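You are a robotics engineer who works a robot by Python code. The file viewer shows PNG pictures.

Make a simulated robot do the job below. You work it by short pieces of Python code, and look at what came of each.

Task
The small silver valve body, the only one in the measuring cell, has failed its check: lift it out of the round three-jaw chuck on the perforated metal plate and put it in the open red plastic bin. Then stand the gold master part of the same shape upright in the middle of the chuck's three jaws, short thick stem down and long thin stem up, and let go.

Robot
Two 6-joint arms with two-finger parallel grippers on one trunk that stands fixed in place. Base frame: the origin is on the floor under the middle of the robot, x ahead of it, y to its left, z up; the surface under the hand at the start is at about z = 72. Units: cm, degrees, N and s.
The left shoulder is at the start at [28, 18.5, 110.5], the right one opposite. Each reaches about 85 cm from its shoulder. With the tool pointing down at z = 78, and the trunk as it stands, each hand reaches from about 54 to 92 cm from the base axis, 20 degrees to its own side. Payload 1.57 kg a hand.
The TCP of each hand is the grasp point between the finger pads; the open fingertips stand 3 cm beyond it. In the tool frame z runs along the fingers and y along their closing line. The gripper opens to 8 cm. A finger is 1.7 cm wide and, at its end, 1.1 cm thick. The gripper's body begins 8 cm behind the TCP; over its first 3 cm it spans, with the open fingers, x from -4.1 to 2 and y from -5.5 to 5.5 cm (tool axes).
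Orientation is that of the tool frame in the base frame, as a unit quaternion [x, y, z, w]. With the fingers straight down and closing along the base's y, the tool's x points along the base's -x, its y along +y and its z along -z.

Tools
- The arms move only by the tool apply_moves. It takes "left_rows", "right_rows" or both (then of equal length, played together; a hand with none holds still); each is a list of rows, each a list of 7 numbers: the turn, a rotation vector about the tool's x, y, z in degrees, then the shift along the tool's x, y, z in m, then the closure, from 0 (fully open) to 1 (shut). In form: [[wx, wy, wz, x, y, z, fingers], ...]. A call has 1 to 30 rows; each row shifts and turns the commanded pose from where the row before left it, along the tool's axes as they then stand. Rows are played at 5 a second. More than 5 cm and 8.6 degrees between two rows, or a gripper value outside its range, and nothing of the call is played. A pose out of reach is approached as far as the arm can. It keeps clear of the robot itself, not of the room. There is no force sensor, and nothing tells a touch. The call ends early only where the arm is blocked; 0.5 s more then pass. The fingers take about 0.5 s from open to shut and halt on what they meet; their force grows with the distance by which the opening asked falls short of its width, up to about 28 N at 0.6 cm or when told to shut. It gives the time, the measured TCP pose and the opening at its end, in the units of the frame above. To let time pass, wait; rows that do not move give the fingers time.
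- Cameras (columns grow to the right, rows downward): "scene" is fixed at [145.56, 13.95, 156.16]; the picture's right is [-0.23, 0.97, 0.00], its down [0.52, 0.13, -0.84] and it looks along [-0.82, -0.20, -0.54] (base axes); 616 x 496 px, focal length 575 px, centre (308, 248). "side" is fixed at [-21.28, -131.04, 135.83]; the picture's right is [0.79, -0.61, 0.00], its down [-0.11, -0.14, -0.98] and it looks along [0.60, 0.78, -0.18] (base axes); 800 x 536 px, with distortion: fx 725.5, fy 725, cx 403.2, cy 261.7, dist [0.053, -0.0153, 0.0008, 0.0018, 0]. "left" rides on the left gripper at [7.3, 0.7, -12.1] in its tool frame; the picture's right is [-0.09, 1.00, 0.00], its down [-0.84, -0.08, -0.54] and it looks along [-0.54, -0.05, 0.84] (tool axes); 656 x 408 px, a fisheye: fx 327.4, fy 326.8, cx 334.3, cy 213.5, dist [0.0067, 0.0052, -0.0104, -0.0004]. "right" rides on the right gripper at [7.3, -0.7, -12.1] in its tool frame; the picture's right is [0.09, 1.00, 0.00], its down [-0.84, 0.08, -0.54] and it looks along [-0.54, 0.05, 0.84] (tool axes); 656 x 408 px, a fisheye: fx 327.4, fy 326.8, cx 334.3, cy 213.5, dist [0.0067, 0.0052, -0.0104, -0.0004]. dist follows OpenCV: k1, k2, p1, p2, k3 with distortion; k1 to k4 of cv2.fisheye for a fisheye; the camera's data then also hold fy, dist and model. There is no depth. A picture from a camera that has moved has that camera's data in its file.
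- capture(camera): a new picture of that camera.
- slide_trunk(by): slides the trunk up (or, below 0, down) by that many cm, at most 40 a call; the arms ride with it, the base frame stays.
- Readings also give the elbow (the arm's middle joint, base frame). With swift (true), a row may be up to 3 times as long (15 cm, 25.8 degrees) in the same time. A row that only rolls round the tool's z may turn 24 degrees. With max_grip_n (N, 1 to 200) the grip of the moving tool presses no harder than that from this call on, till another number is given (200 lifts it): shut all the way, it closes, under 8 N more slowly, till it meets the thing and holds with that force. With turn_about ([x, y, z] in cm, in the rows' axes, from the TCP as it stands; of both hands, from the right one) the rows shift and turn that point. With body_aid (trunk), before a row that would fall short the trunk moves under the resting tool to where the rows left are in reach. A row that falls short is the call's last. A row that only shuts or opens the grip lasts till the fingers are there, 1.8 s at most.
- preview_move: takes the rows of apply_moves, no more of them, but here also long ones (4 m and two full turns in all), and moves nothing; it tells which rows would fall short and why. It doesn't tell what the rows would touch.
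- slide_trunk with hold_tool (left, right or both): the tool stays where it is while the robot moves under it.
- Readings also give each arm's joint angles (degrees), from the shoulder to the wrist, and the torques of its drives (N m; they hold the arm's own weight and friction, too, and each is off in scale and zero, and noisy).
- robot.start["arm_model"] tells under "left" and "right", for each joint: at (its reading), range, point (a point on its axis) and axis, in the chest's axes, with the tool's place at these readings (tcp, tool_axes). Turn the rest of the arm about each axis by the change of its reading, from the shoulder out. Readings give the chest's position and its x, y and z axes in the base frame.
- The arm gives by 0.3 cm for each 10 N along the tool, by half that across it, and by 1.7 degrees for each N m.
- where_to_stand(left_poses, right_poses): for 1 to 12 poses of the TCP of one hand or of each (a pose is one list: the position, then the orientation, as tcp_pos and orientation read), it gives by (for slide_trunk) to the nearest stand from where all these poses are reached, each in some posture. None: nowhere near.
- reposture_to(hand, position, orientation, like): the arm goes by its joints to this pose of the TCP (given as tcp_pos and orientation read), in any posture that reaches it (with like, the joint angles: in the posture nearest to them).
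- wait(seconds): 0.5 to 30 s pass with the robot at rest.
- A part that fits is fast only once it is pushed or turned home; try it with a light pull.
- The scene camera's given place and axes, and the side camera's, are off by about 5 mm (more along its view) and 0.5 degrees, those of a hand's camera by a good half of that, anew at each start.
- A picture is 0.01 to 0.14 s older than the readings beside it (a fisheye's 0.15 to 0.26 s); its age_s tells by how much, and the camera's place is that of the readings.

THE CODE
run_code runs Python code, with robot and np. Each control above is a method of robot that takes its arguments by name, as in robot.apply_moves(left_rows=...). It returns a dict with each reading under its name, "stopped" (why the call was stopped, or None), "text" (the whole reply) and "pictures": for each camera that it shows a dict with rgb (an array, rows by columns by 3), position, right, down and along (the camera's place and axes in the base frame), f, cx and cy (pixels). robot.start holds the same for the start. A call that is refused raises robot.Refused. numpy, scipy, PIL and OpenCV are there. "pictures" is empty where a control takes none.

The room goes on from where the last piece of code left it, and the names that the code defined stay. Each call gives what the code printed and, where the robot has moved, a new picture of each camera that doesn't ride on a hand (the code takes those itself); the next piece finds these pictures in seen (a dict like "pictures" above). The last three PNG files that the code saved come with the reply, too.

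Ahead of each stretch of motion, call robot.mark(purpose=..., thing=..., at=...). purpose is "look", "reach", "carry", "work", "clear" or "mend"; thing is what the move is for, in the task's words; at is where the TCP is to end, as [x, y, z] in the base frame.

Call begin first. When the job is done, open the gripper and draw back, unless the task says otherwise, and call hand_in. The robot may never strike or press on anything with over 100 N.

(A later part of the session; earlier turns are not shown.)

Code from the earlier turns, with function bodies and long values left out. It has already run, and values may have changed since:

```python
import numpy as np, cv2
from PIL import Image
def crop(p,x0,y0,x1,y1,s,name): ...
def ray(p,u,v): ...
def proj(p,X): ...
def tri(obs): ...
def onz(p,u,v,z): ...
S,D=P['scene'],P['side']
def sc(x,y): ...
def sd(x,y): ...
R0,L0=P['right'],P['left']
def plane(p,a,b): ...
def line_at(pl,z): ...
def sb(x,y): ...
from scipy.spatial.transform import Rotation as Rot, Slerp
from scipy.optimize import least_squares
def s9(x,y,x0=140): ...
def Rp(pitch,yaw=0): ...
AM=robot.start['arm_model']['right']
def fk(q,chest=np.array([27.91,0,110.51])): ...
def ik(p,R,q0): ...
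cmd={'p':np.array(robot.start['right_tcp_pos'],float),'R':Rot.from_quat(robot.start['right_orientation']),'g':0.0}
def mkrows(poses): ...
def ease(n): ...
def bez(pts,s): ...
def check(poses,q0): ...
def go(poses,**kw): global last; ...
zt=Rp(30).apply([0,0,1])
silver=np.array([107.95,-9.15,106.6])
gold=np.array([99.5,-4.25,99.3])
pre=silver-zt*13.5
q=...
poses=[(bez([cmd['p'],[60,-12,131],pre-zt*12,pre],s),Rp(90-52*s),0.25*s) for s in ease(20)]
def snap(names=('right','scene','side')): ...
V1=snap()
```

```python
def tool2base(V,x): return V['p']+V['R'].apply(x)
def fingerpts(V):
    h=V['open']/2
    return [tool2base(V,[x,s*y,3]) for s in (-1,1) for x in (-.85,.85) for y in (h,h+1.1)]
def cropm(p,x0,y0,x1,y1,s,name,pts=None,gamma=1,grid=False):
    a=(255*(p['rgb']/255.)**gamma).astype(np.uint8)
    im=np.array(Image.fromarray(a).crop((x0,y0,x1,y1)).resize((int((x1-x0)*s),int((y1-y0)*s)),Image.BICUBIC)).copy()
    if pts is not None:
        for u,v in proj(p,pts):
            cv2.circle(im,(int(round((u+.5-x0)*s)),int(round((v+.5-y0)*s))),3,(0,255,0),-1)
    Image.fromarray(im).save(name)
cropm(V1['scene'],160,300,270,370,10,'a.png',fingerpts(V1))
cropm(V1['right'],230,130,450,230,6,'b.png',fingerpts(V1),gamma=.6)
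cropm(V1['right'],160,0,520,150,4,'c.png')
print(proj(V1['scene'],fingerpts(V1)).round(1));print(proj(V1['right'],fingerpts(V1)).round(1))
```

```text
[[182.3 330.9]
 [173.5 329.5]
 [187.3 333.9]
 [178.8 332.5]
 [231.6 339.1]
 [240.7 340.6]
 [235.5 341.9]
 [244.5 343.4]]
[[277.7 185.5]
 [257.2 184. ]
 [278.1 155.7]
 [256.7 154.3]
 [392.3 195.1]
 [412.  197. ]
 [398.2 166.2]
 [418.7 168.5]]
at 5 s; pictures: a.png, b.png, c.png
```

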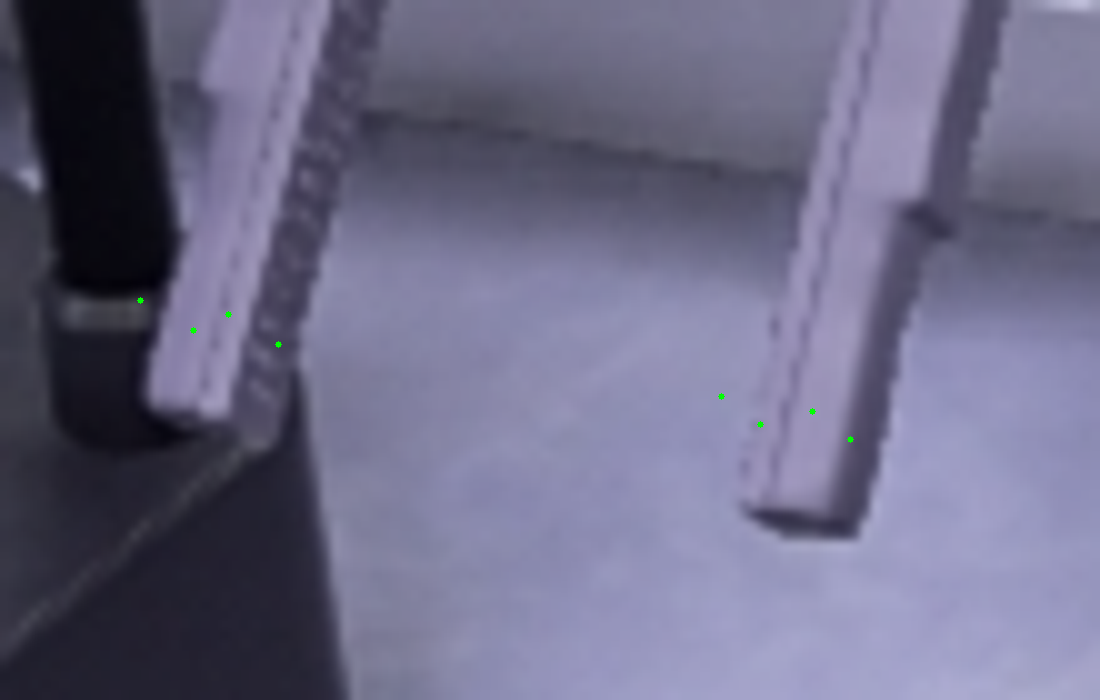

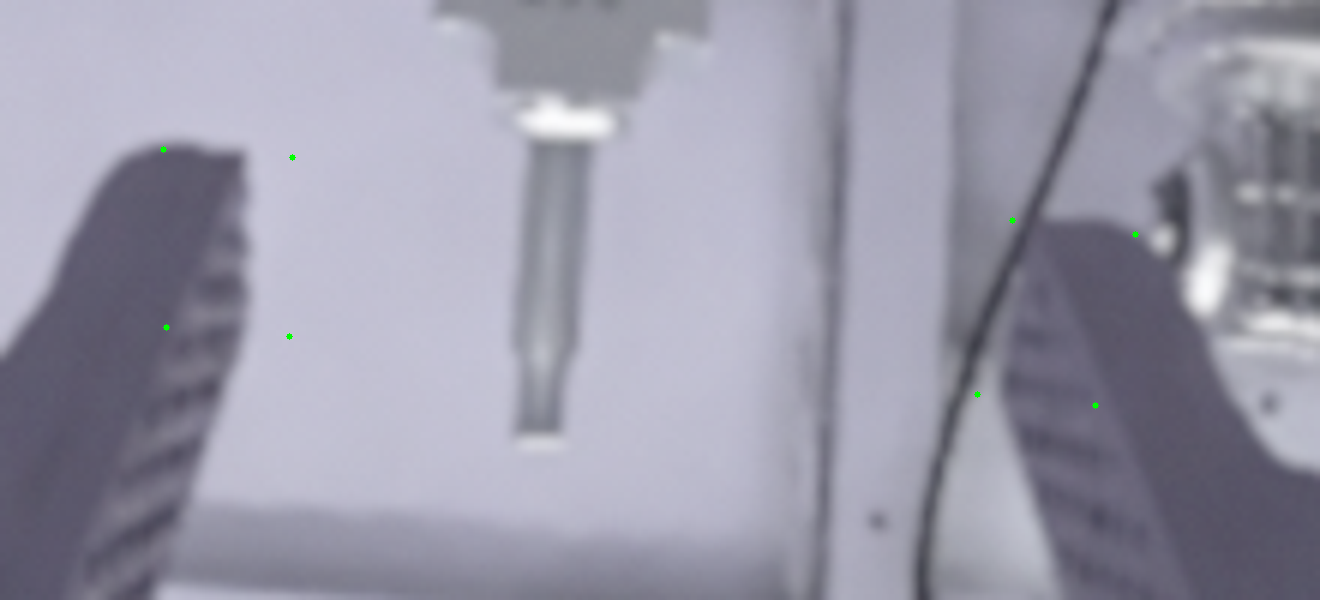

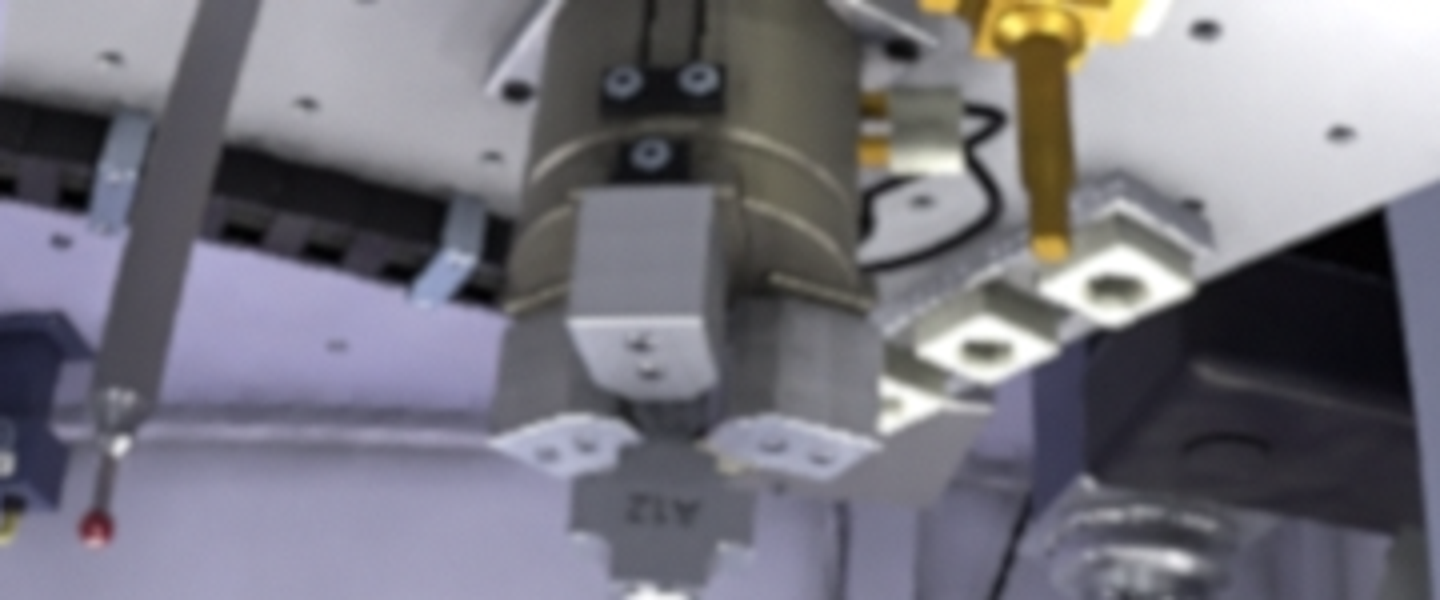

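```python
def px(x0,y0,s): return lambda x,y:(x0+x/s-.5,y0+y/s-.5)
def adj(p,d):
    M=np.stack([p['right'],p['down'],p['along']],1)
    u,_,vt=np.linalg.svd(M);M=u@vt
    M2=M@Rot.from_rotvec(np.radians(d[3:])).as_matrix()
    q=dict(p);q['position']=np.array(p['position'])+M@d[:3];q['right'],q['down'],q['along']=M2.T;return q
OBS=[] # (camname, pic, point name, uv, sigma)
def add(cam,pic,name,uv,sig=0.7): OBS.append((cam,pic,name,np.array(uv,float),sig))
a9=px(140,380,9);b9=px(210,380,9);a5=px(100,350,5);d10=px(460,220,10);h5=px(230,40,5);h4=px(160,0,4);H1=V1['right']
for n,uv in dict(stip=a9(311,121),gtip=b9(357,115),ruby=a5(120,112),hRo=a9(125,665),hRi=a9(215,632),hLi=a9(523,643),hLo=a9(595,686),cR1=a9(53,625),cR2=a9(100,763),cL1=a9(695,655),cL2=a9(582,778),cN2=a9(541,323)).items(): add('scene',S,n,uv,.5)
for n,uv in dict(stip=h5(449,817),gtip=h5(963,110),ruby=h4(96,528),hRo=h5(335,368),hRi=h5(383,355),hLi=h5(616,355),hLo=h5(676,372),cR1=h5(263,355),cR2=h5(352,397),cL1=h5(750,357),cL2=h5(678,398),cN2=h5(528,200)).items(): add('right',H1,n,uv,.7)
for n,uv in dict(stip=d10(605,108),gtip=d10(201,413),ruby=d10(748,318)).items(): add('side',D,n,uv,.5)
r6=px(320,220,6);l6=px(180,240,6)
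add('right',R0,'gtip',r6(610,585),1);add('right',R0,'ruby',r6(184,745),.7);add('left',L0,'gtip',l6(303,548),1)
sb6=px(260,320,6)
for n,s_,d_,l_ in [('b1',(367,347),(372,347),(260,80)),('b2',(427,357),(245,268),(325,74)),('b3',(346,411),(768,262),(270,166)),('b4',(413,428),(630,193),(327,164))]:
    add('scene',S,n,s_,1.5);add('side',D,n,sb6(*d_),1.5);add('left',L0,n,l_,1.5)
FO=[] # finger observations (cam,pic,V,side,x,extra y,uv,sig)
f10=px(160,300,10);f6=px(230,130,6)
V0={'p':np.array(robot.start['right_tcp_pos']),'R':Rot.from_quat(robot.start['right_orientation']),'open':8.0}
FO+=[('scene',S,V1,-1,-.85,0,f10(228,415),.8),('scene',S,V1,-1,.85,0,f10(268,447),1),('scene',S,V1,1,-.85,0,f10(745,510),.8)]
FO+=[('right',H1,V1,-1,.85,0,f6(245,152),.8),('right',H1,V1,1,.85,0,f6(1040,220),1)]
d3=px(300,0,3)
FO+=[('side',D,V0,1,0,.4,d3(230,481),1),('side',D,V0,-1,0,.4,d3(323,483),1),('scene',S,V0,-1,0,.4,(172,73),1.5),('scene',S,V0,1,0,.4,(225,76),1.5)]
cams=['scene','side','right','left']
def solve(verbose=True):
    global CAL,PT,FG
    names=sorted({o[2] for o in OBS})
    X0=[tri([(o[1],*o[3]) for o in OBS if o[2]==n])[0] for n in names]
    sig={'scene':[.5,.5,.9,.5,.5,.5],'side':[.5,.5,.9,.5,.5,.5],'right':[.25,.25,.4,.3,.3,.3],'left':[.25,.25,.4,.3,.3,.3]}
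    def f(x):
        C={c:x[6*i:6*i+6] for i,c in enumerate(cams)};fg=x[24:27];X=dict(zip(names,x[27:].reshape(-1,3)))
        r=[C[c]/sig[c] for c in cams]+[fg/[.4,.15,.15]]
        cache={}
        def A(c,p):
            if id(p) not in cache: cache[id(p)]=adj(p,C[c])
            return cache[id(p)]
        for c,p,n,uv,s in OBS: r.append((proj(A(c,p),X[n])[0]-uv)/s)
        for c,p,V,sd_,xx,ey,uv,s in FO:
            r.append((proj(A(c,p),tool2base(V,[xx*(1+fg[2]),sd_*(V['open']/2+fg[0]+ey),3+fg[1]]))[0]-uv)/s)
        return np.concatenate(r)
    s=least_squares(f,np.r_[np.zeros(27),np.ravel(X0)],loss='soft_l1',f_scale=2)
    CAL={c:s.x[6*i:6*i+6] for i,c in enumerate(cams)};FG=s.x[24:27];PT=dict(zip(names,s.x[27:].reshape(-1,3)))
    cov=np.sqrt(np.diag(np.linalg.inv(s.jac.T@s.jac)))
    if verbose:
        for c in cams:print(c,CAL[c].round(2))
        print('fg',FG.round(2),'cost',s.cost,len(s.fun))
        for i,n in enumerate(names):print(n,PT[n].round(2),cov[27+3*i:30+3*i].round(2))
        r=s.fun[27:].reshape(-1,2)
        for o,e in zip([(o[0],o[2]) for o in OBS]+[(o[0],'finger') for o in FO],r):
            if np.abs(e).max()>1.5:print('  res',o,e.round(1))
solve()
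```

```text
scene [-0.24 -0.66  0.66  0.4   0.08  0.2 ]
side [ 0.24  0.17  0.1  -0.03 -0.17 -0.  ]
right [ 0.06 -0.    0.77  0.05  0.02  0.13]
left [-0.05  0.1   0.32 -0.2  -0.03  0.09]
fg [ 0.15 -0.08 -0.07] cost 12.110860553272921 129
b1 [59.39  4.87 80.73] [0.3  0.27 0.39]
b2 [59.93 16.5  80.8 ] [0.31 0.28 0.4 ]
b3 [76.79  3.76 81.02] [0.29 0.25 0.34]
b4 [77.73 15.16 80.86] [0.3  0.26 0.36]
cL1 [106.81  -5.83 104.33] [0.16 0.07 0.13]
cL2 [108.77  -6.59 104.33] [0.17 0.07 0.13]
cN2 [102.4   -9.61 104.33] [0.15 0.06 0.13]
cR1 [108.23 -13.62 104.37] [0.16 0.08 0.13]
cR2 [109.9  -12.19 104.36] [0.17 0.07 0.13]
gtip [ 98.09  -5.   104.86] [0.15 0.06 0.13]
hLi [107.17  -7.92 104.38] [0.16 0.06 0.13]
hLo [107.56  -6.86 104.39] [0.16 0.07 0.13]
hRi [107.89 -11.63 104.4 ] [0.16 0.07 0.13]
hRo [108.59 -12.47 104.4 ] [0.16 0.07 0.13]
ruby [101.85 -18.95 108.68] [0.13 0.08 0.12]
stip [106.5   -9.96 112.07] [0.15 0.06 0.11]
at 5 s; pictures: none, as the robot has not moved
```

```python
def C(cam,p): return adj(p,CAL[cam])
def onx(p,u,v,x):
    o,d=ray(p,u,v);return (o+d*(x-o[0])/d[0]).round(2)
H=C('right',H1);Sc=C('scene',S)
for n,uv in dict(wl_bot=(364,397),wl_top=(362,465),wr_bot=(595,415),wr_top=(590,485),top_l=(413,525),top_r=(532,533),bot_l=(425,358)).items(): print(n,onx(H,*h5(*uv),105.55))
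print('stem',onx(H,*h5(436,620),106.5),onx(H,*h5(488,624),106.5))
print('far face silver',[onx(Sc,*a9(*uv),107.45) for uv in [(215,440),(222,497),(470,520),(470,550),(268,412),(400,435),(295,557),(425,580)]])
print('far face gold',[onx(Sc,*b9(*uv),99.05) for uv in [(248,397),(253,442),(487,437),(482,487),(300,362),(415,380),(312,495),(430,515)]])
print('thick stem',[onx(Sc,*a9(*uv),106.5) for uv in [(343,590),(422,600),(362,690),(425,690),(372,750),(400,765)]])
print('jaw inner',[onz(Sc,*a9(*uv),104.37) for uv in [(305,572),(330,625),(428,632),(482,575)]],[onz(H,*h5(*uv),104.37) for uv in [(450,298),(508,298)]])
print('block',[onz(Sc,*a5(*c),96.9) for c in [(690,310),(930,357),(862,574),(594,522)]])
print('hole',[onz(Sc,*b9(*c),96.9) for c in [(315,508),(457,505),(385,561)]])
```

```text
wl_bot [105.55 -11.68 106.08]
wl_top [105.55 -11.6  107.15]
wr_bot [105.55  -8.29 106.08]
wr_top [105.55  -8.3  107.18]
top_l [105.55 -10.79 108.01]
top_r [105.55  -9.08 107.99]
bot_l [105.55 -10.84 105.39]
stem [106.5  -10.37 109.15] [106.5   -9.6  109.15]
far face silver [array([107.45, -11.41, 107.38]), array([107.45, -11.47, 106.36]), array([107.45,  -8.22, 106.85]), array([107.45,  -8.28, 106.3 ]), array([107.45, -10.63, 108.08]), array([107.45,  -8.95, 108.13]), array([107.45, -10.64, 105.52]), array([107.45,  -8.94, 105.58])]
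far face gold [array([ 99.05,  -6.56, 100.02]), array([99.05, -6.55, 99.11]), array([ 99.05,  -3.11, 100.13]), array([99.05, -3.22, 99.09]), array([ 99.05,  -5.74, 100.93]), array([ 99.05,  -4.09, 101.01]), array([99.05, -5.74, 98.24]), array([99.05, -4.02, 98.3 ])]
thick stem [array([106.5 , -10.67, 103.78]), array([106.5 ,  -9.6 , 103.89]), array([106.5 , -10.66, 101.89]), array([106.5 ,  -9.78, 102.15]), array([106.5 , -10.68, 100.72]), array([106.5 , -10.32, 100.54])]
jaw inner [array([106.79, -10.97, 104.37]), array([107.45, -10.33, 104.37]), array([107.27,  -9.13, 104.37]), array([106.33,  -8.83, 104.37])] [array([105.56, -10.56, 104.37]), array([105.4 ,  -9.7 , 104.37])]
block [array([94.55, -8.3 , 96.9 ]), array([94.62, -1.6 , 96.9 ]), array([101.52,  -1.44,  96.9 ]), array([101.58,  -8.35,  96.9 ])]
hole [array([98.21, -6.07, 96.9 ]), array([97.69, -4.12, 96.9 ]), array([98.86, -4.81, 96.9 ])]
at 5 s; pictures: none, as the robot has not moved
```

```python
silver=np.array([106.5,-9.96,106.7]);GS=silver-1.5*zt
robot.mark(purpose='reach',thing='silver valve body',at=[float(v) for v in GS.round(1)])
p0=cmd['p'].copy()
poses=[(bez([p0,GS-zt*6+[0,0,.3],GS],s),Rp(38-8*min(1,s*1.25)),0.25+0.08*s) for s in ease(10)]
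go(poses)
V2=snap()
cropm(C('right',V2['right']),200,60,480,340,4,'a.png',[PT['stip'],PT['hRi'],PT['hLi'],PT['cN2'],PT['cL1'],PT['cR1']])
cropm(V2['scene'],130,370,250,496,8,'b.png')
```

```text
stopped None t 7.1 tcp [105.16, -9.87, 107.48] cmd [105.2   -9.96 107.45] rot err [ 0.17 -0.   -0.3 ] open 5.39
q [-8.5, 57.6, 0.0, 51.9, -35.4, 13.1, 39.2] tq [-0.1, -15.94, -0.35, -5.22, -0.31, -0.84, 0.03] chest [27.91, 0.01, 110.51]
at 7 s; pictures: scene, side, a.png, b.png
```

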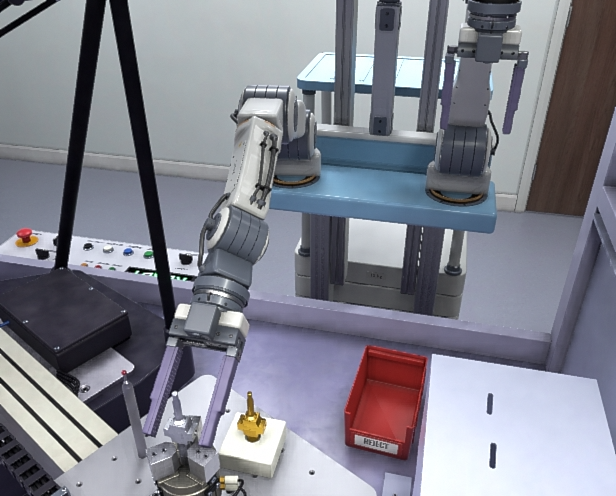

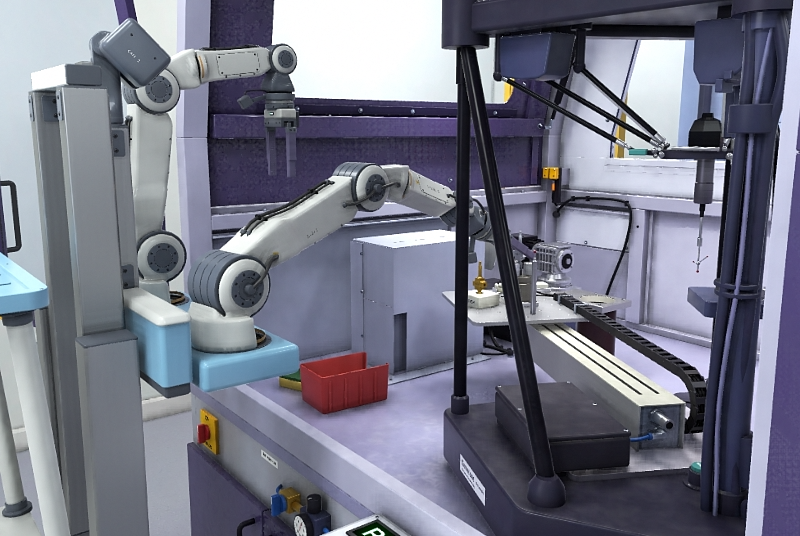

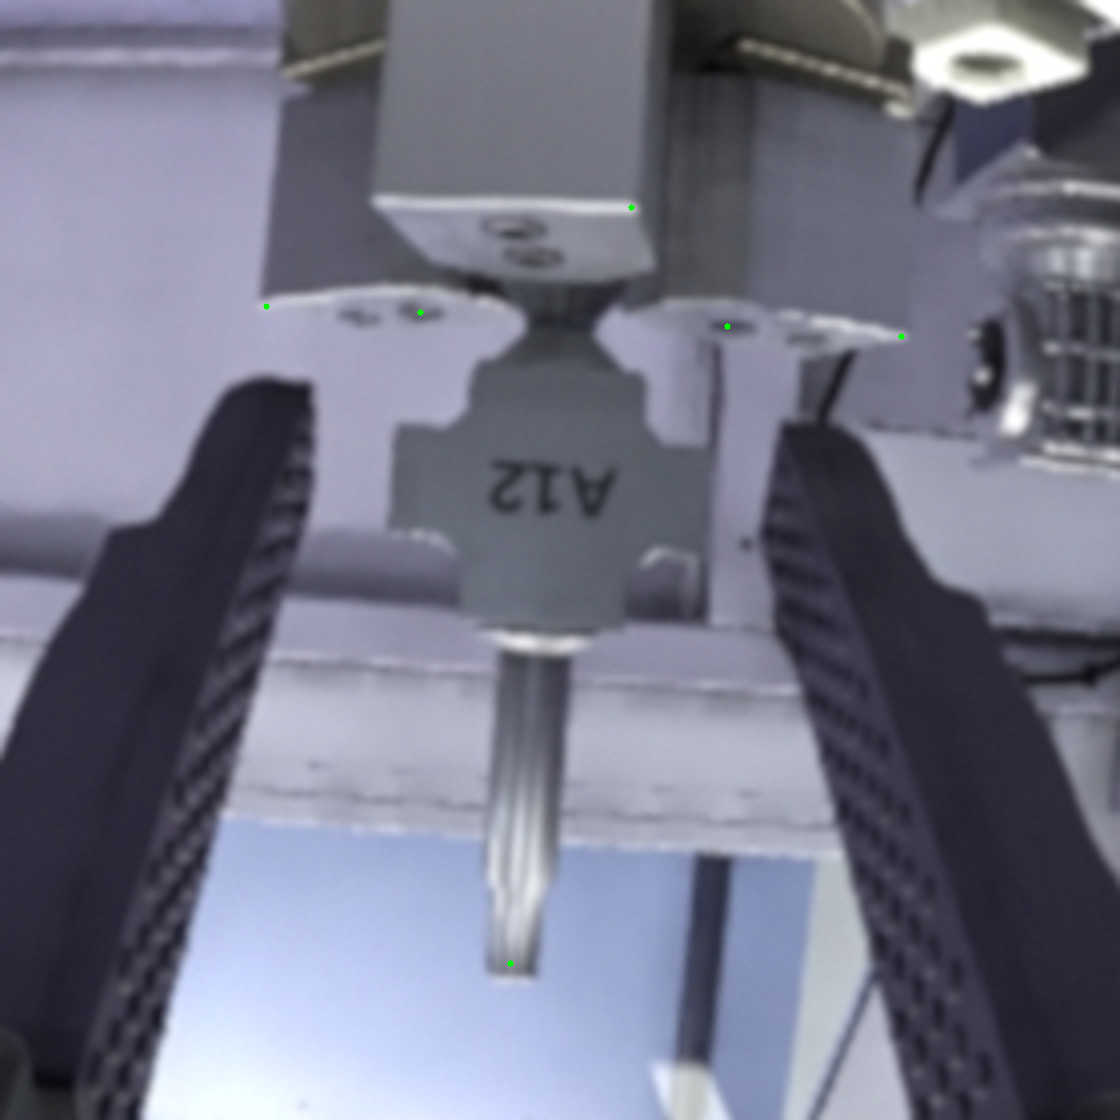

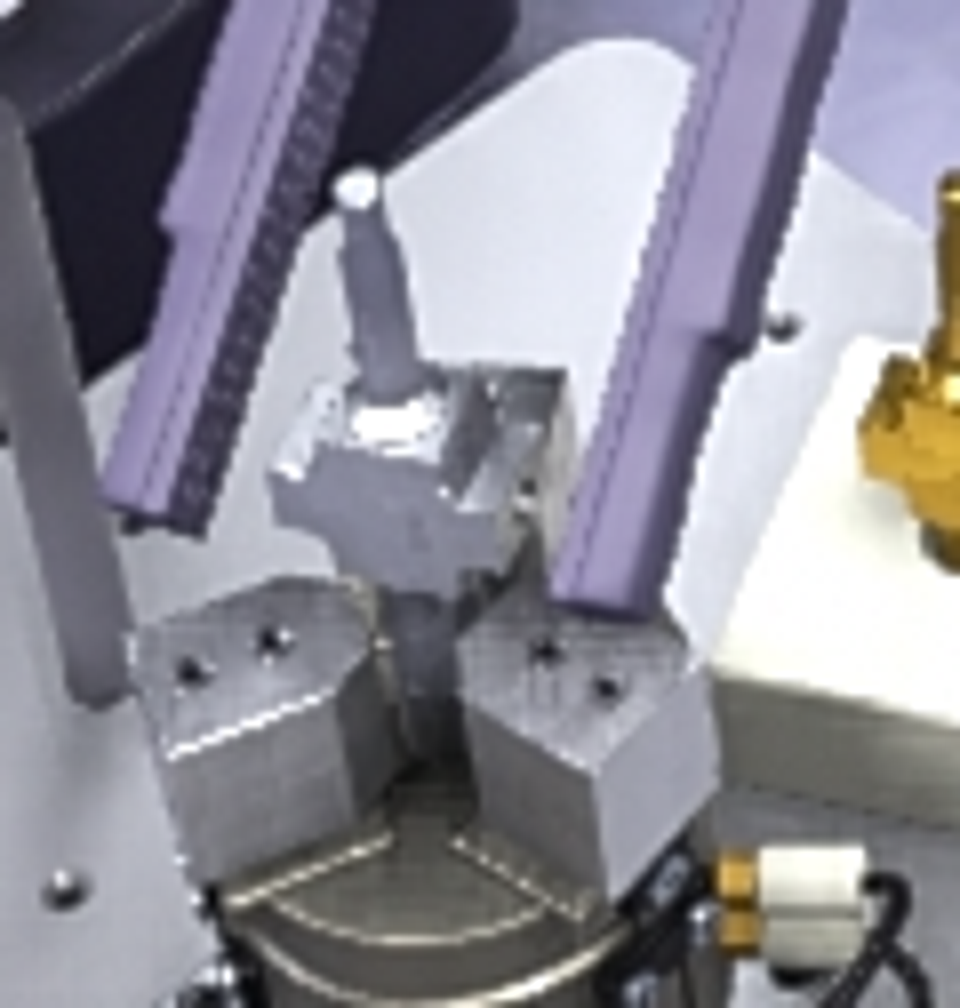

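```python
go([(cmd['p'],cmd['R'],1.0)],max_grip_n=20)
V3=snap()
cropm(C('right',V3['right']),200,60,480,340,4,'a.png',[PT['stip'],PT['hRi'],PT['hLi'],PT['cN2'],PT['cL1'],PT['cR1']])
cropm(V3['scene'],130,370,250,496,8,'b.png')
binc=np.mean([PT[n] for n in ['b1','b2','b3','b4']],0);print(binc)
```

```text
stopped None t 8.2 tcp [105.19, -9.87, 107.47] cmd [105.2   -9.96 107.45] rot err [ 0.21 -0.1  -0.14] open 3.34
q [-8.4, 57.6, 0.0, 51.8, -34.5, 12.9, 38.3] tq [-0.73, -15.68, -0.3, -5.38, -0.26, -0.7, 0.02] chest [27.91, 0.01, 110.51]
[68.46025134 10.07313489 80.85109965]
at 8 s; pictures: scene, side, a.png, b.png
```

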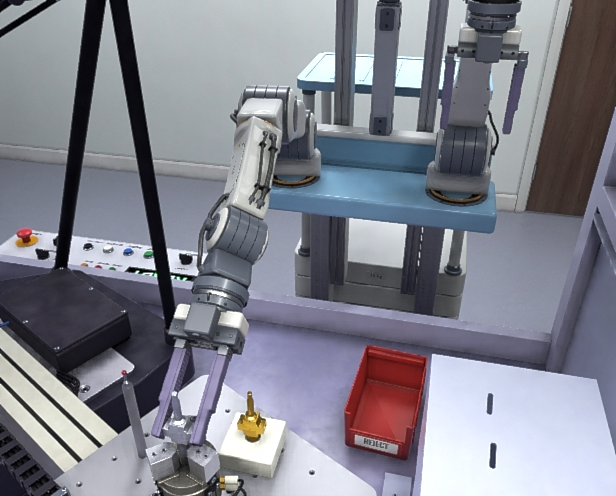

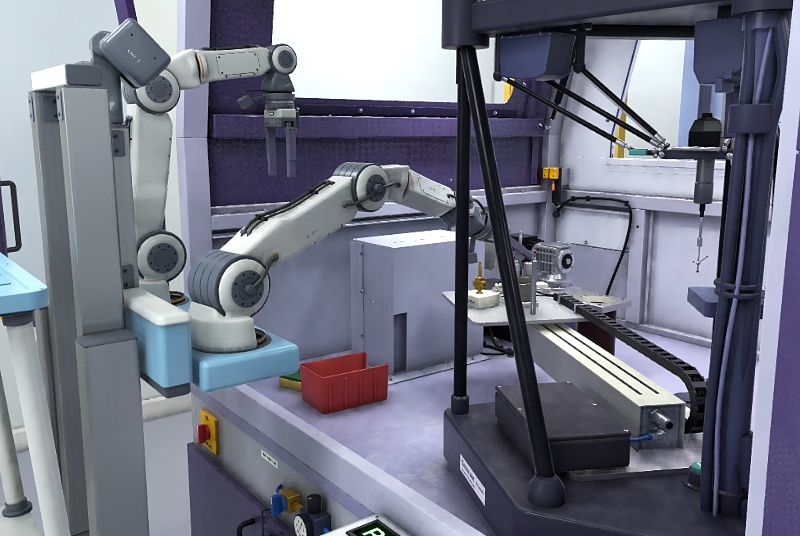

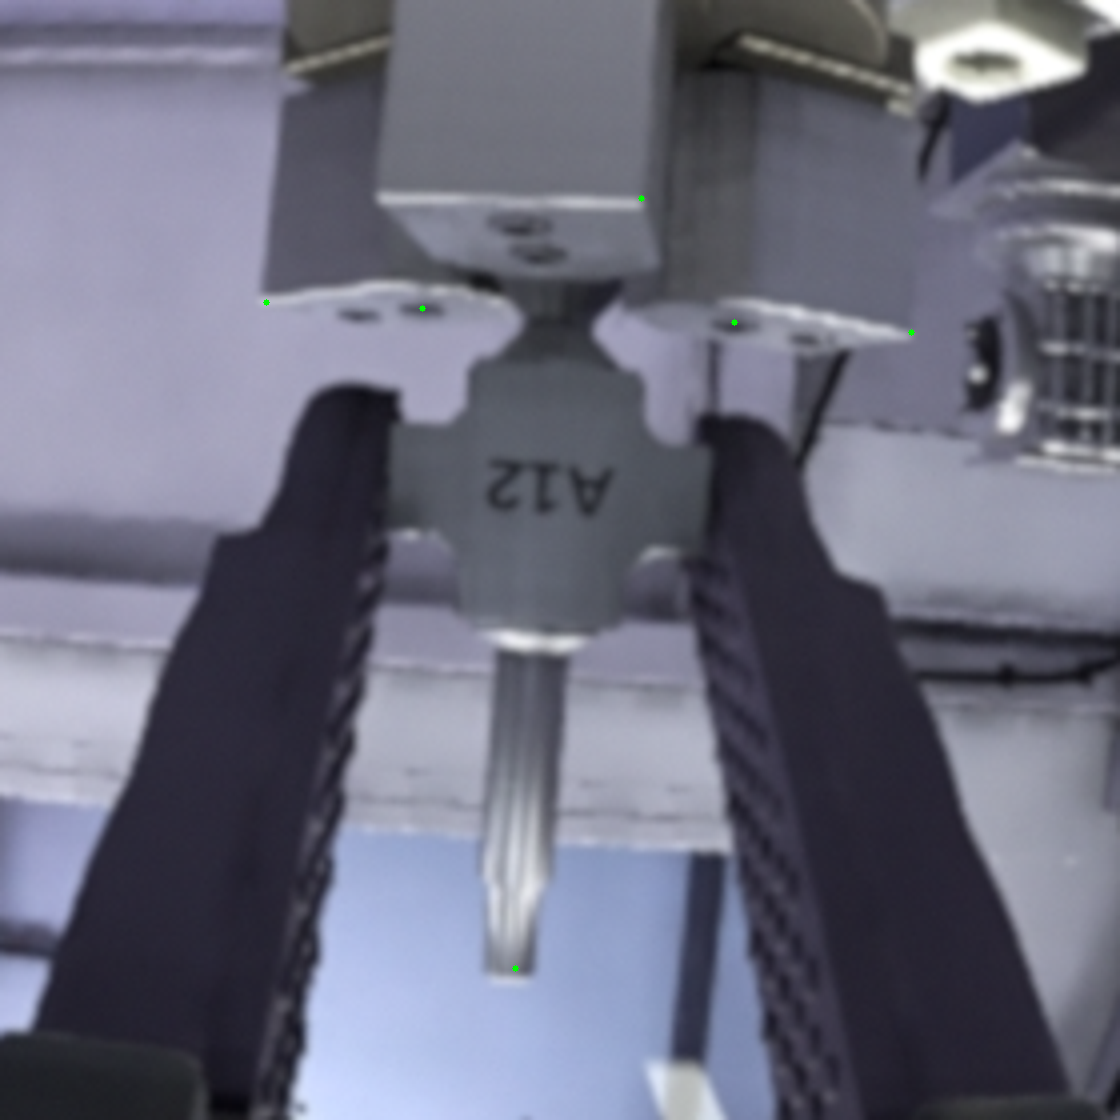

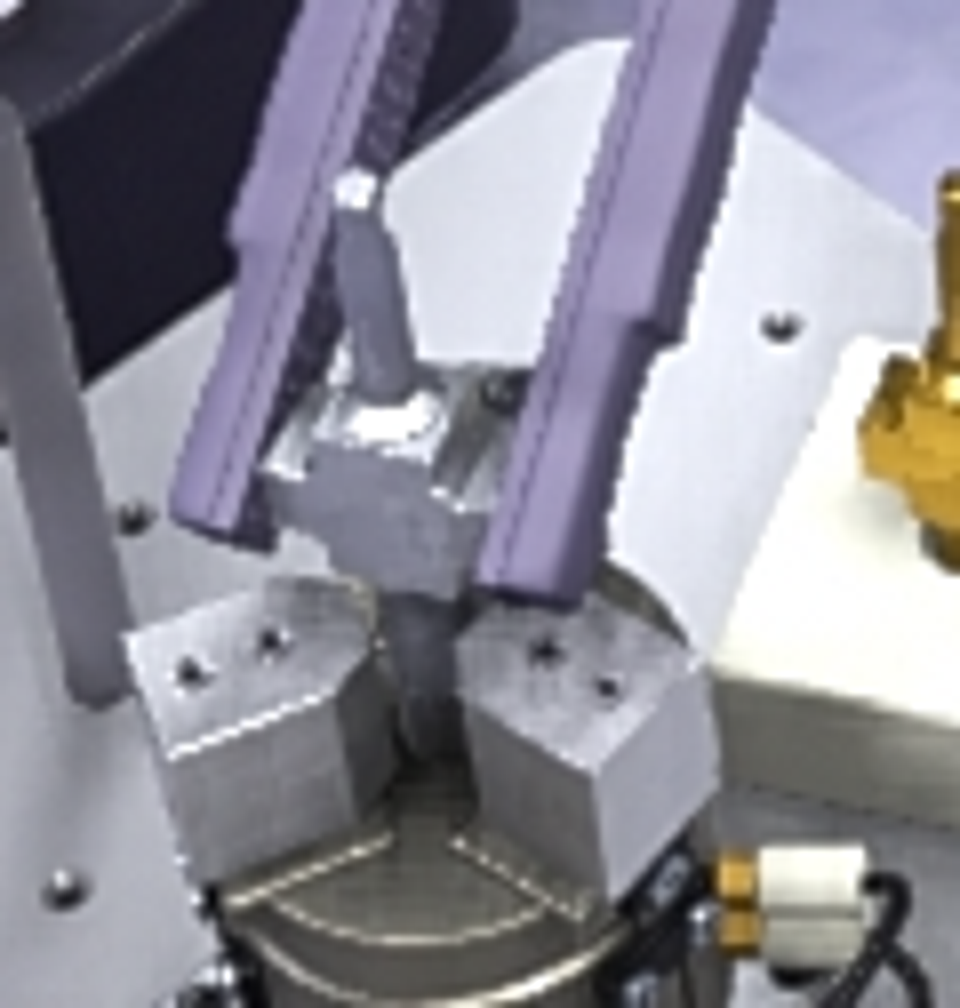

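```python
robot.mark(purpose='carry',thing='silver valve body',at=[68.5,10.0,76.3])
p0=cmd['p'].copy()
go([(p0+np.array([0,0,5.0])*s,Rp(30),1.0) for s in ease(7)])
V4=snap()
cropm(C('right',V4['right']),200,0,480,320,3.5,'a.png',[PT['hRi'],PT['hLi'],PT['cN2'],PT['cL1'],PT['cR1']])
cropm(C('scene',V4['scene']),130,350,250,496,7,'b.png',[[106.5,-9.96,101.2],[106.5,-9.96,104.37]])
```

```text
stopped None t 10.0 tcp [105.31, -10.0, 112.4] cmd [105.2   -9.96 112.45] rot err [ 0.16 -0.1  -0.04] open 3.34
q [-8.4, 55.5, 0.0, 46.3, -21.9, 19.7, 25.1] tq [-0.17, -16.14, -0.29, -5.7, -0.1, -0.87, -0.06] chest [27.91, 0.01, 110.51]
at 10 s; pictures: scene, side, a.png, b.png
```

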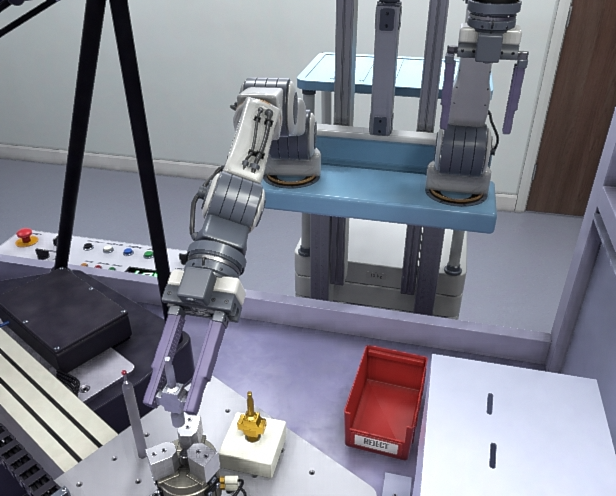

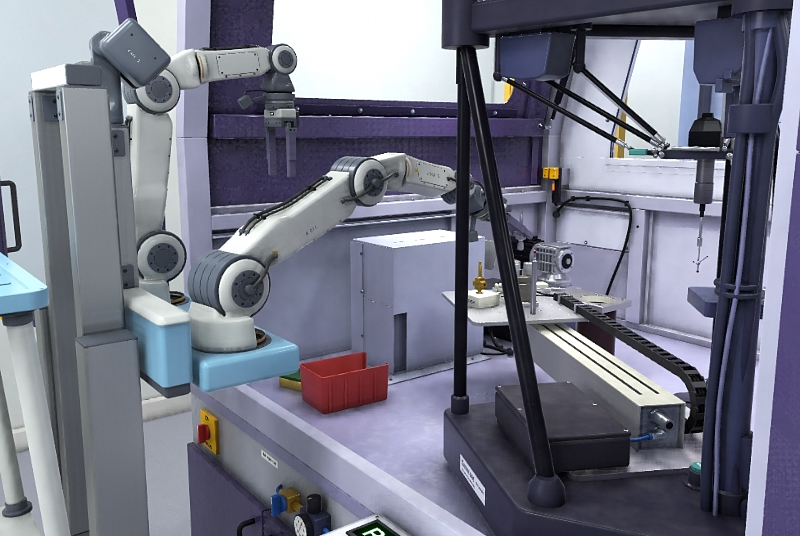

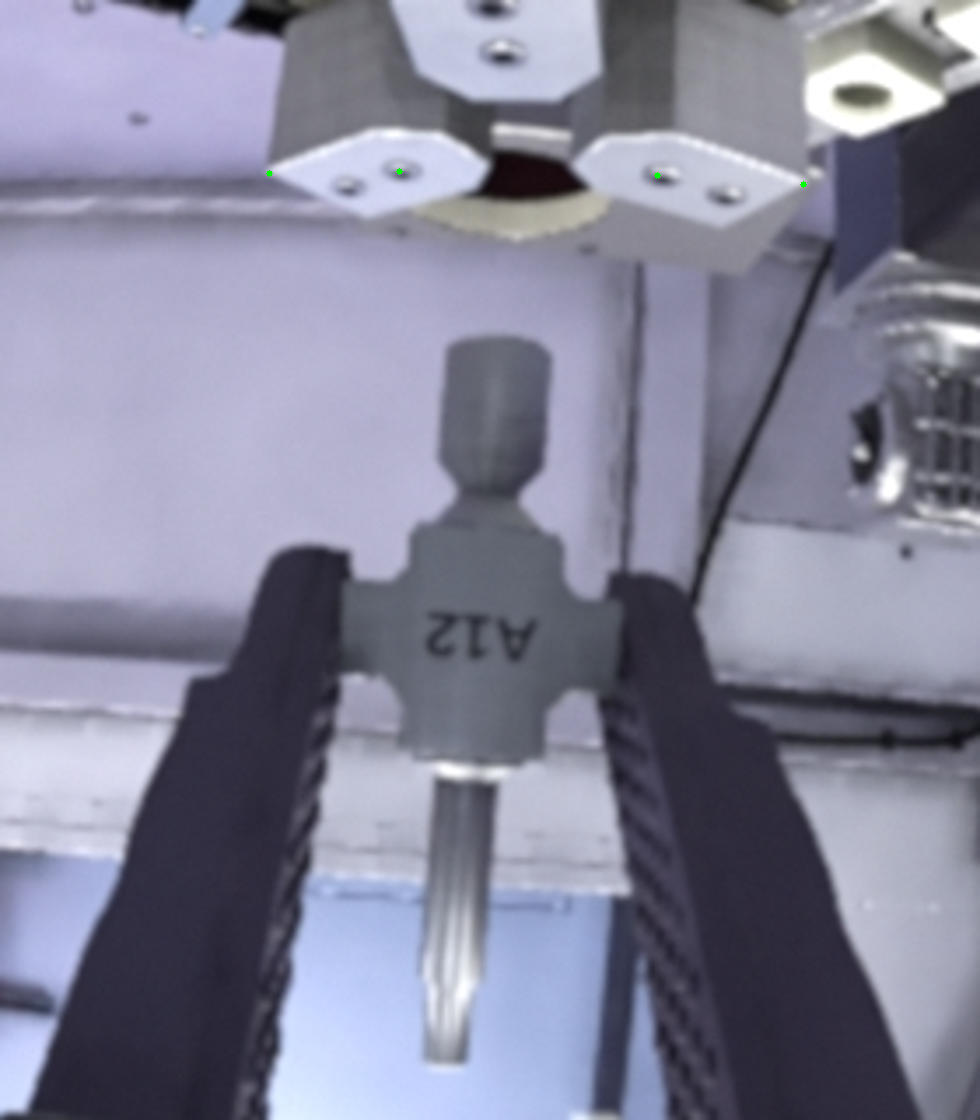

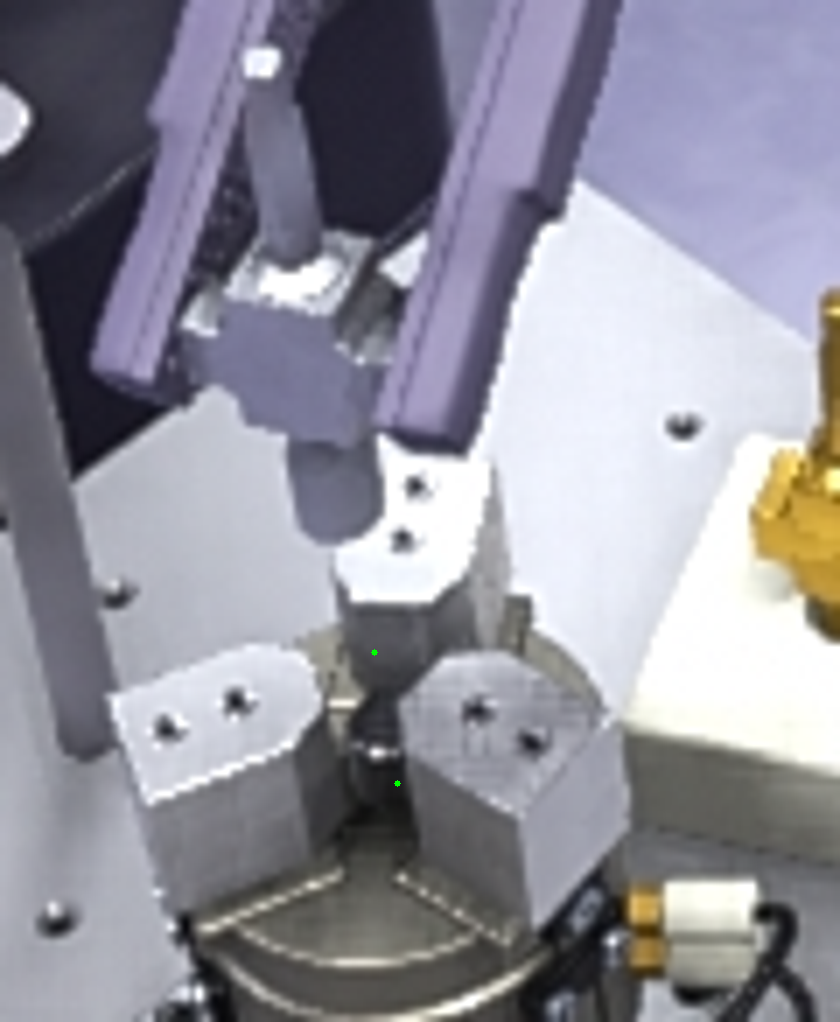

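```python
H4=C('right',V4['right']);g35=px(200,0,3.5)
print('stem bottom',onx(H4,*g35(447,345),106.6),onx(H4,*g35(552,352),106.6),onx(H4,*g35(500,335),105.9),'tip',onx(H4,*g35(445,1063),106.6))
def vert_z(p,uv,xy):
    o,d=ray(p,*uv);t=((np.array(xy)-o[:2])@d[:2])/(d[:2]@d[:2]);return (o+t*d).round(2)
Dc=C('side',D)
print('bin bottom',vert_z(Dc,sb6(382,562),PT['b1'][:2]+[.3,.3]),vert_z(Dc,sb6(760,474),PT['b3'][:2]+[-.3,.3]))
s7=px(130,350,7)
print('seat',vert_z(Sc,s7(378,748),[107.1,-9.9]))
p0=cmd['p'].copy();AB=np.array([68.3,10.1,87.0])
poses=[(bez([p0,[88,-7,115],[69,10,108],AB],s),Rp(30+75*s,-4*s),1.0) for s in ease(22)]
q=check(poses,last['right_joint angles'])
print(robot.preview_move(right_rows=mkrows(poses+[(AB-[0,0,11.5],Rp(105,-4),1)]))['text'])
```

```text
stem bottom [106.6  -10.7  107.52] [106.6   -9.33 107.49] [105.9  -10.06 107.55] tip [106.6  -10.03 116.97]
bin bottom [59.66  5.18 72.21] [76.57  4.   72.16]
seat [107.06  -9.84 102.79]
[104.9  -9.9 112.5] step 0.3 0.4 [ -8.  55.   0.  47. -22.  20.  25.] e0.00 elb [ 57. -14. 126.] wr [ 86. -10. 124.]
[104.2  -9.8 112.6] step 0.8 1.1 [ -9.  54.   0.  49. -22.  21.  25.] e0.00 elb [ 56. -14. 127.] wr [ 85. -10. 124.]
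[102.9  -9.5 112.7] step 1.3 1.9 [ -9.  51.   0.  53. -22.  22.  25.] e0.00 elb [ 55. -14. 128.] wr [ 84.  -9. 125.]
[101.1  -9.  112.9] step 1.8 2.6 [-10.  48.   0.  57. -21.  23.  26.] e0.00 elb [ 54. -14. 130.] wr [ 83.  -9. 126.]
[ 98.9  -8.3 112.9] step 2.3 3.2 [-11.  44.   0.  61. -21.  26.  26.] e0.00 elb [ 53. -14. 132.] wr [ 81.  -8. 127.]
[ 96.2  -7.3 112.9] step 2.8 3.8 [-12.  41.   0.  66. -20.  29.  27.] e0.00 elb [ 51. -13. 133.] wr [ 80.  -7. 128.]
[ 93.3  -6.1 112.6] step 3.2 4.3 [-14.  38.   0.  70. -19.  32.  28.] e0.00 elb [ 50. -13. 134.] wr [ 78.  -6. 129.]
[ 90.2  -4.5 112.1] step 3.5 4.7 [-16.  35.   0.  73. -18.  37.  29.] e0.00 elb [ 49. -12. 136.] wr [ 76.  -4. 130.]
[ 86.9  -2.8 111.3] step 3.8 5.0 [-19.  33.   0.  76. -17.  41.  30.] e0.00 elb [ 47. -12. 136.] wr [ 75.  -2. 130.]
[ 83.7  -0.8 110.1] step 4.0 5.2 [-22.  31.   0.  79. -15.  45.  32.] e0.00 elb [ 47. -11. 137.] wr [ 73.  -1. 130.]
[ 80.6   1.1 108.6] step 4.0 5.3 [-24.  31.   0.  81. -13.  49.  33.] e0.00 elb [ 46. -10. 137.] wr [ 72.   1. 129.]
[ 77.7   3.1 106.6] step 3.9 5.3 [-27.  32.   0.  82. -11.  52.  35.] e0.00 elb [ 46.  -9. 137.] wr [ 71.   3. 128.]
[ 75.2   4.9 104.4] step 3.8 5.2 [-29.  33.   0.  83.  -8.  54.  35.] e0.00 elb [ 46.  -8. 136.] wr [ 71.   5. 126.]
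[ 73.1   6.5 101.9] step 3.6 5.0 [-31.  36.   0.  83.  -5.  56.  36.] e0.00 elb [ 47.  -7. 135.] wr [ 70.   7. 124.]
[71.4  7.7 99.3] step 3.4 4.7 [-32.  39.   0.  82.  -2.  57.  36.] e0.00 elb [ 48.  -6. 134.] wr [ 71.   8. 122.]
[70.2  8.7 96.6] step 3.1 4.3 [-32.  42.   0.  82.   1.  58.  35.] e0.00 elb [ 49.  -5. 132.] wr [ 71.   9. 119.]
[69.3  9.4 94.1] step 2.8 3.8 [-32.  46.   0.  80.   4.  59.  34.] e0.00 elb [ 50.  -5. 131.] wr [ 72.   9. 116.]
[68.8  9.8 91.7] step 2.4 3.2 [-32.  50.   0.  78.   6.  60.  32.] e0.00 elb [ 51.  -4. 129.] wr [ 72.  10. 114.]
[68.5 10.  89.8] step 2.0 2.6 [-32.  53.   0.  76.   8.  60.  31.] e0.00 elb [ 52.  -3. 127.] wr [ 73.  10. 112.]
[68.4 10.1 88.3] step 1.5 1.9 [-32.  56.   0.  74.   9.  61.  31.] e0.00 elb [ 53.  -3. 126.] wr [ 74.  10. 110.]
[68.3 10.1 87.3] step 0.9 1.1 [-31.  57.   0.  73.  10.  62.  30.] e0.00 elb [ 53.  -3. 125.] wr [ 74.  10. 109.]
[68.3 10.1 87. ] step 0.3 0.4 [-31.  58.   0.  73.  10.  62.  30.] e0.00 elb [ 53.  -3. 125.] wr [ 74.  10. 109.]
every row is in reach
at 10 s; pictures: scene, side
```

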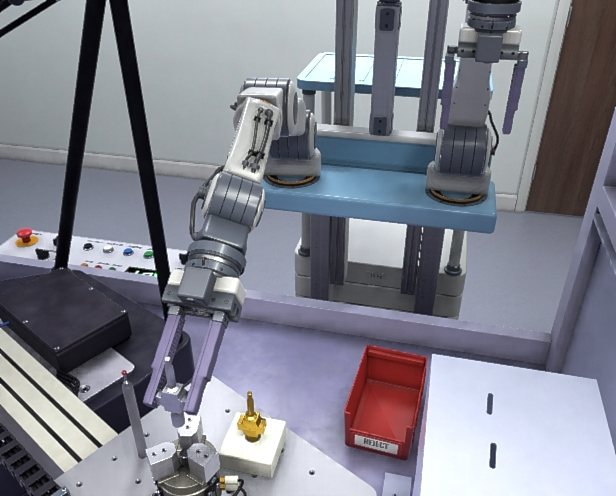

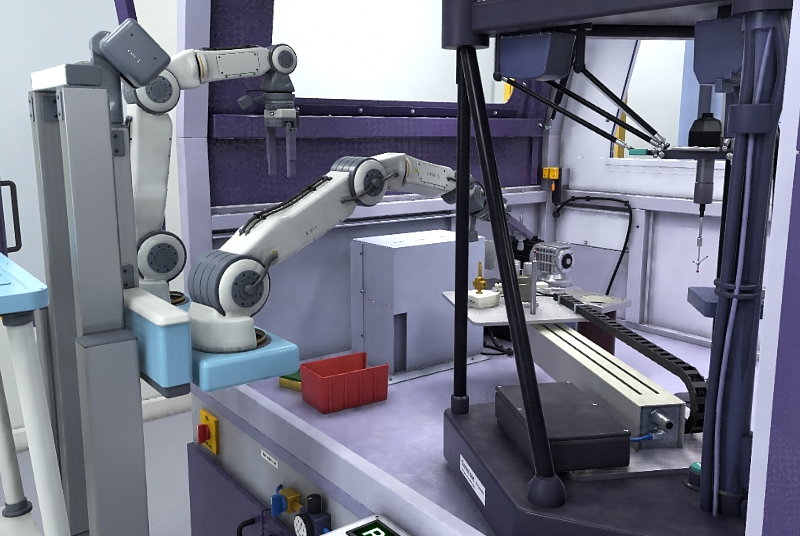

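```python
robot.mark(purpose='carry',thing='silver valve body',at=[68.3,10.1,76.0])
go(poses)
V5=snap()
cropm(C('right',V5['right']),0,0,656,408,2,'a.png',[PT[n] for n in ['b1','b2','b3','b4']])
cropm(C('scene',V5['scene']),320,280,460,470,5,'b.png',[PT[n] for n in ['b1','b2','b3','b4']]+fingerpts(V5))
cropm(C('side',V5['side']),260,280,420,430,6,'c.png',[PT[n] for n in ['b1','b2','b3','b4']]+fingerpts(V5))
```

```text
stopped None t 14.9 tcp [68.23, 10.17, 87.23] cmd [68.3 10.1 87. ] rot err [-0.08 -0.28 -0.04] open 3.34
q [-31.6, 57.3, 0.0, 73.6, 9.6, 61.5, 30.1] tq [-0.24, -14.83, -0.36, -3.63, 0.1, 0.14, -0.01] chest [27.91, 0.01, 110.51]
at 15 s; pictures: scene, side, a.png, b.png, c.png
```

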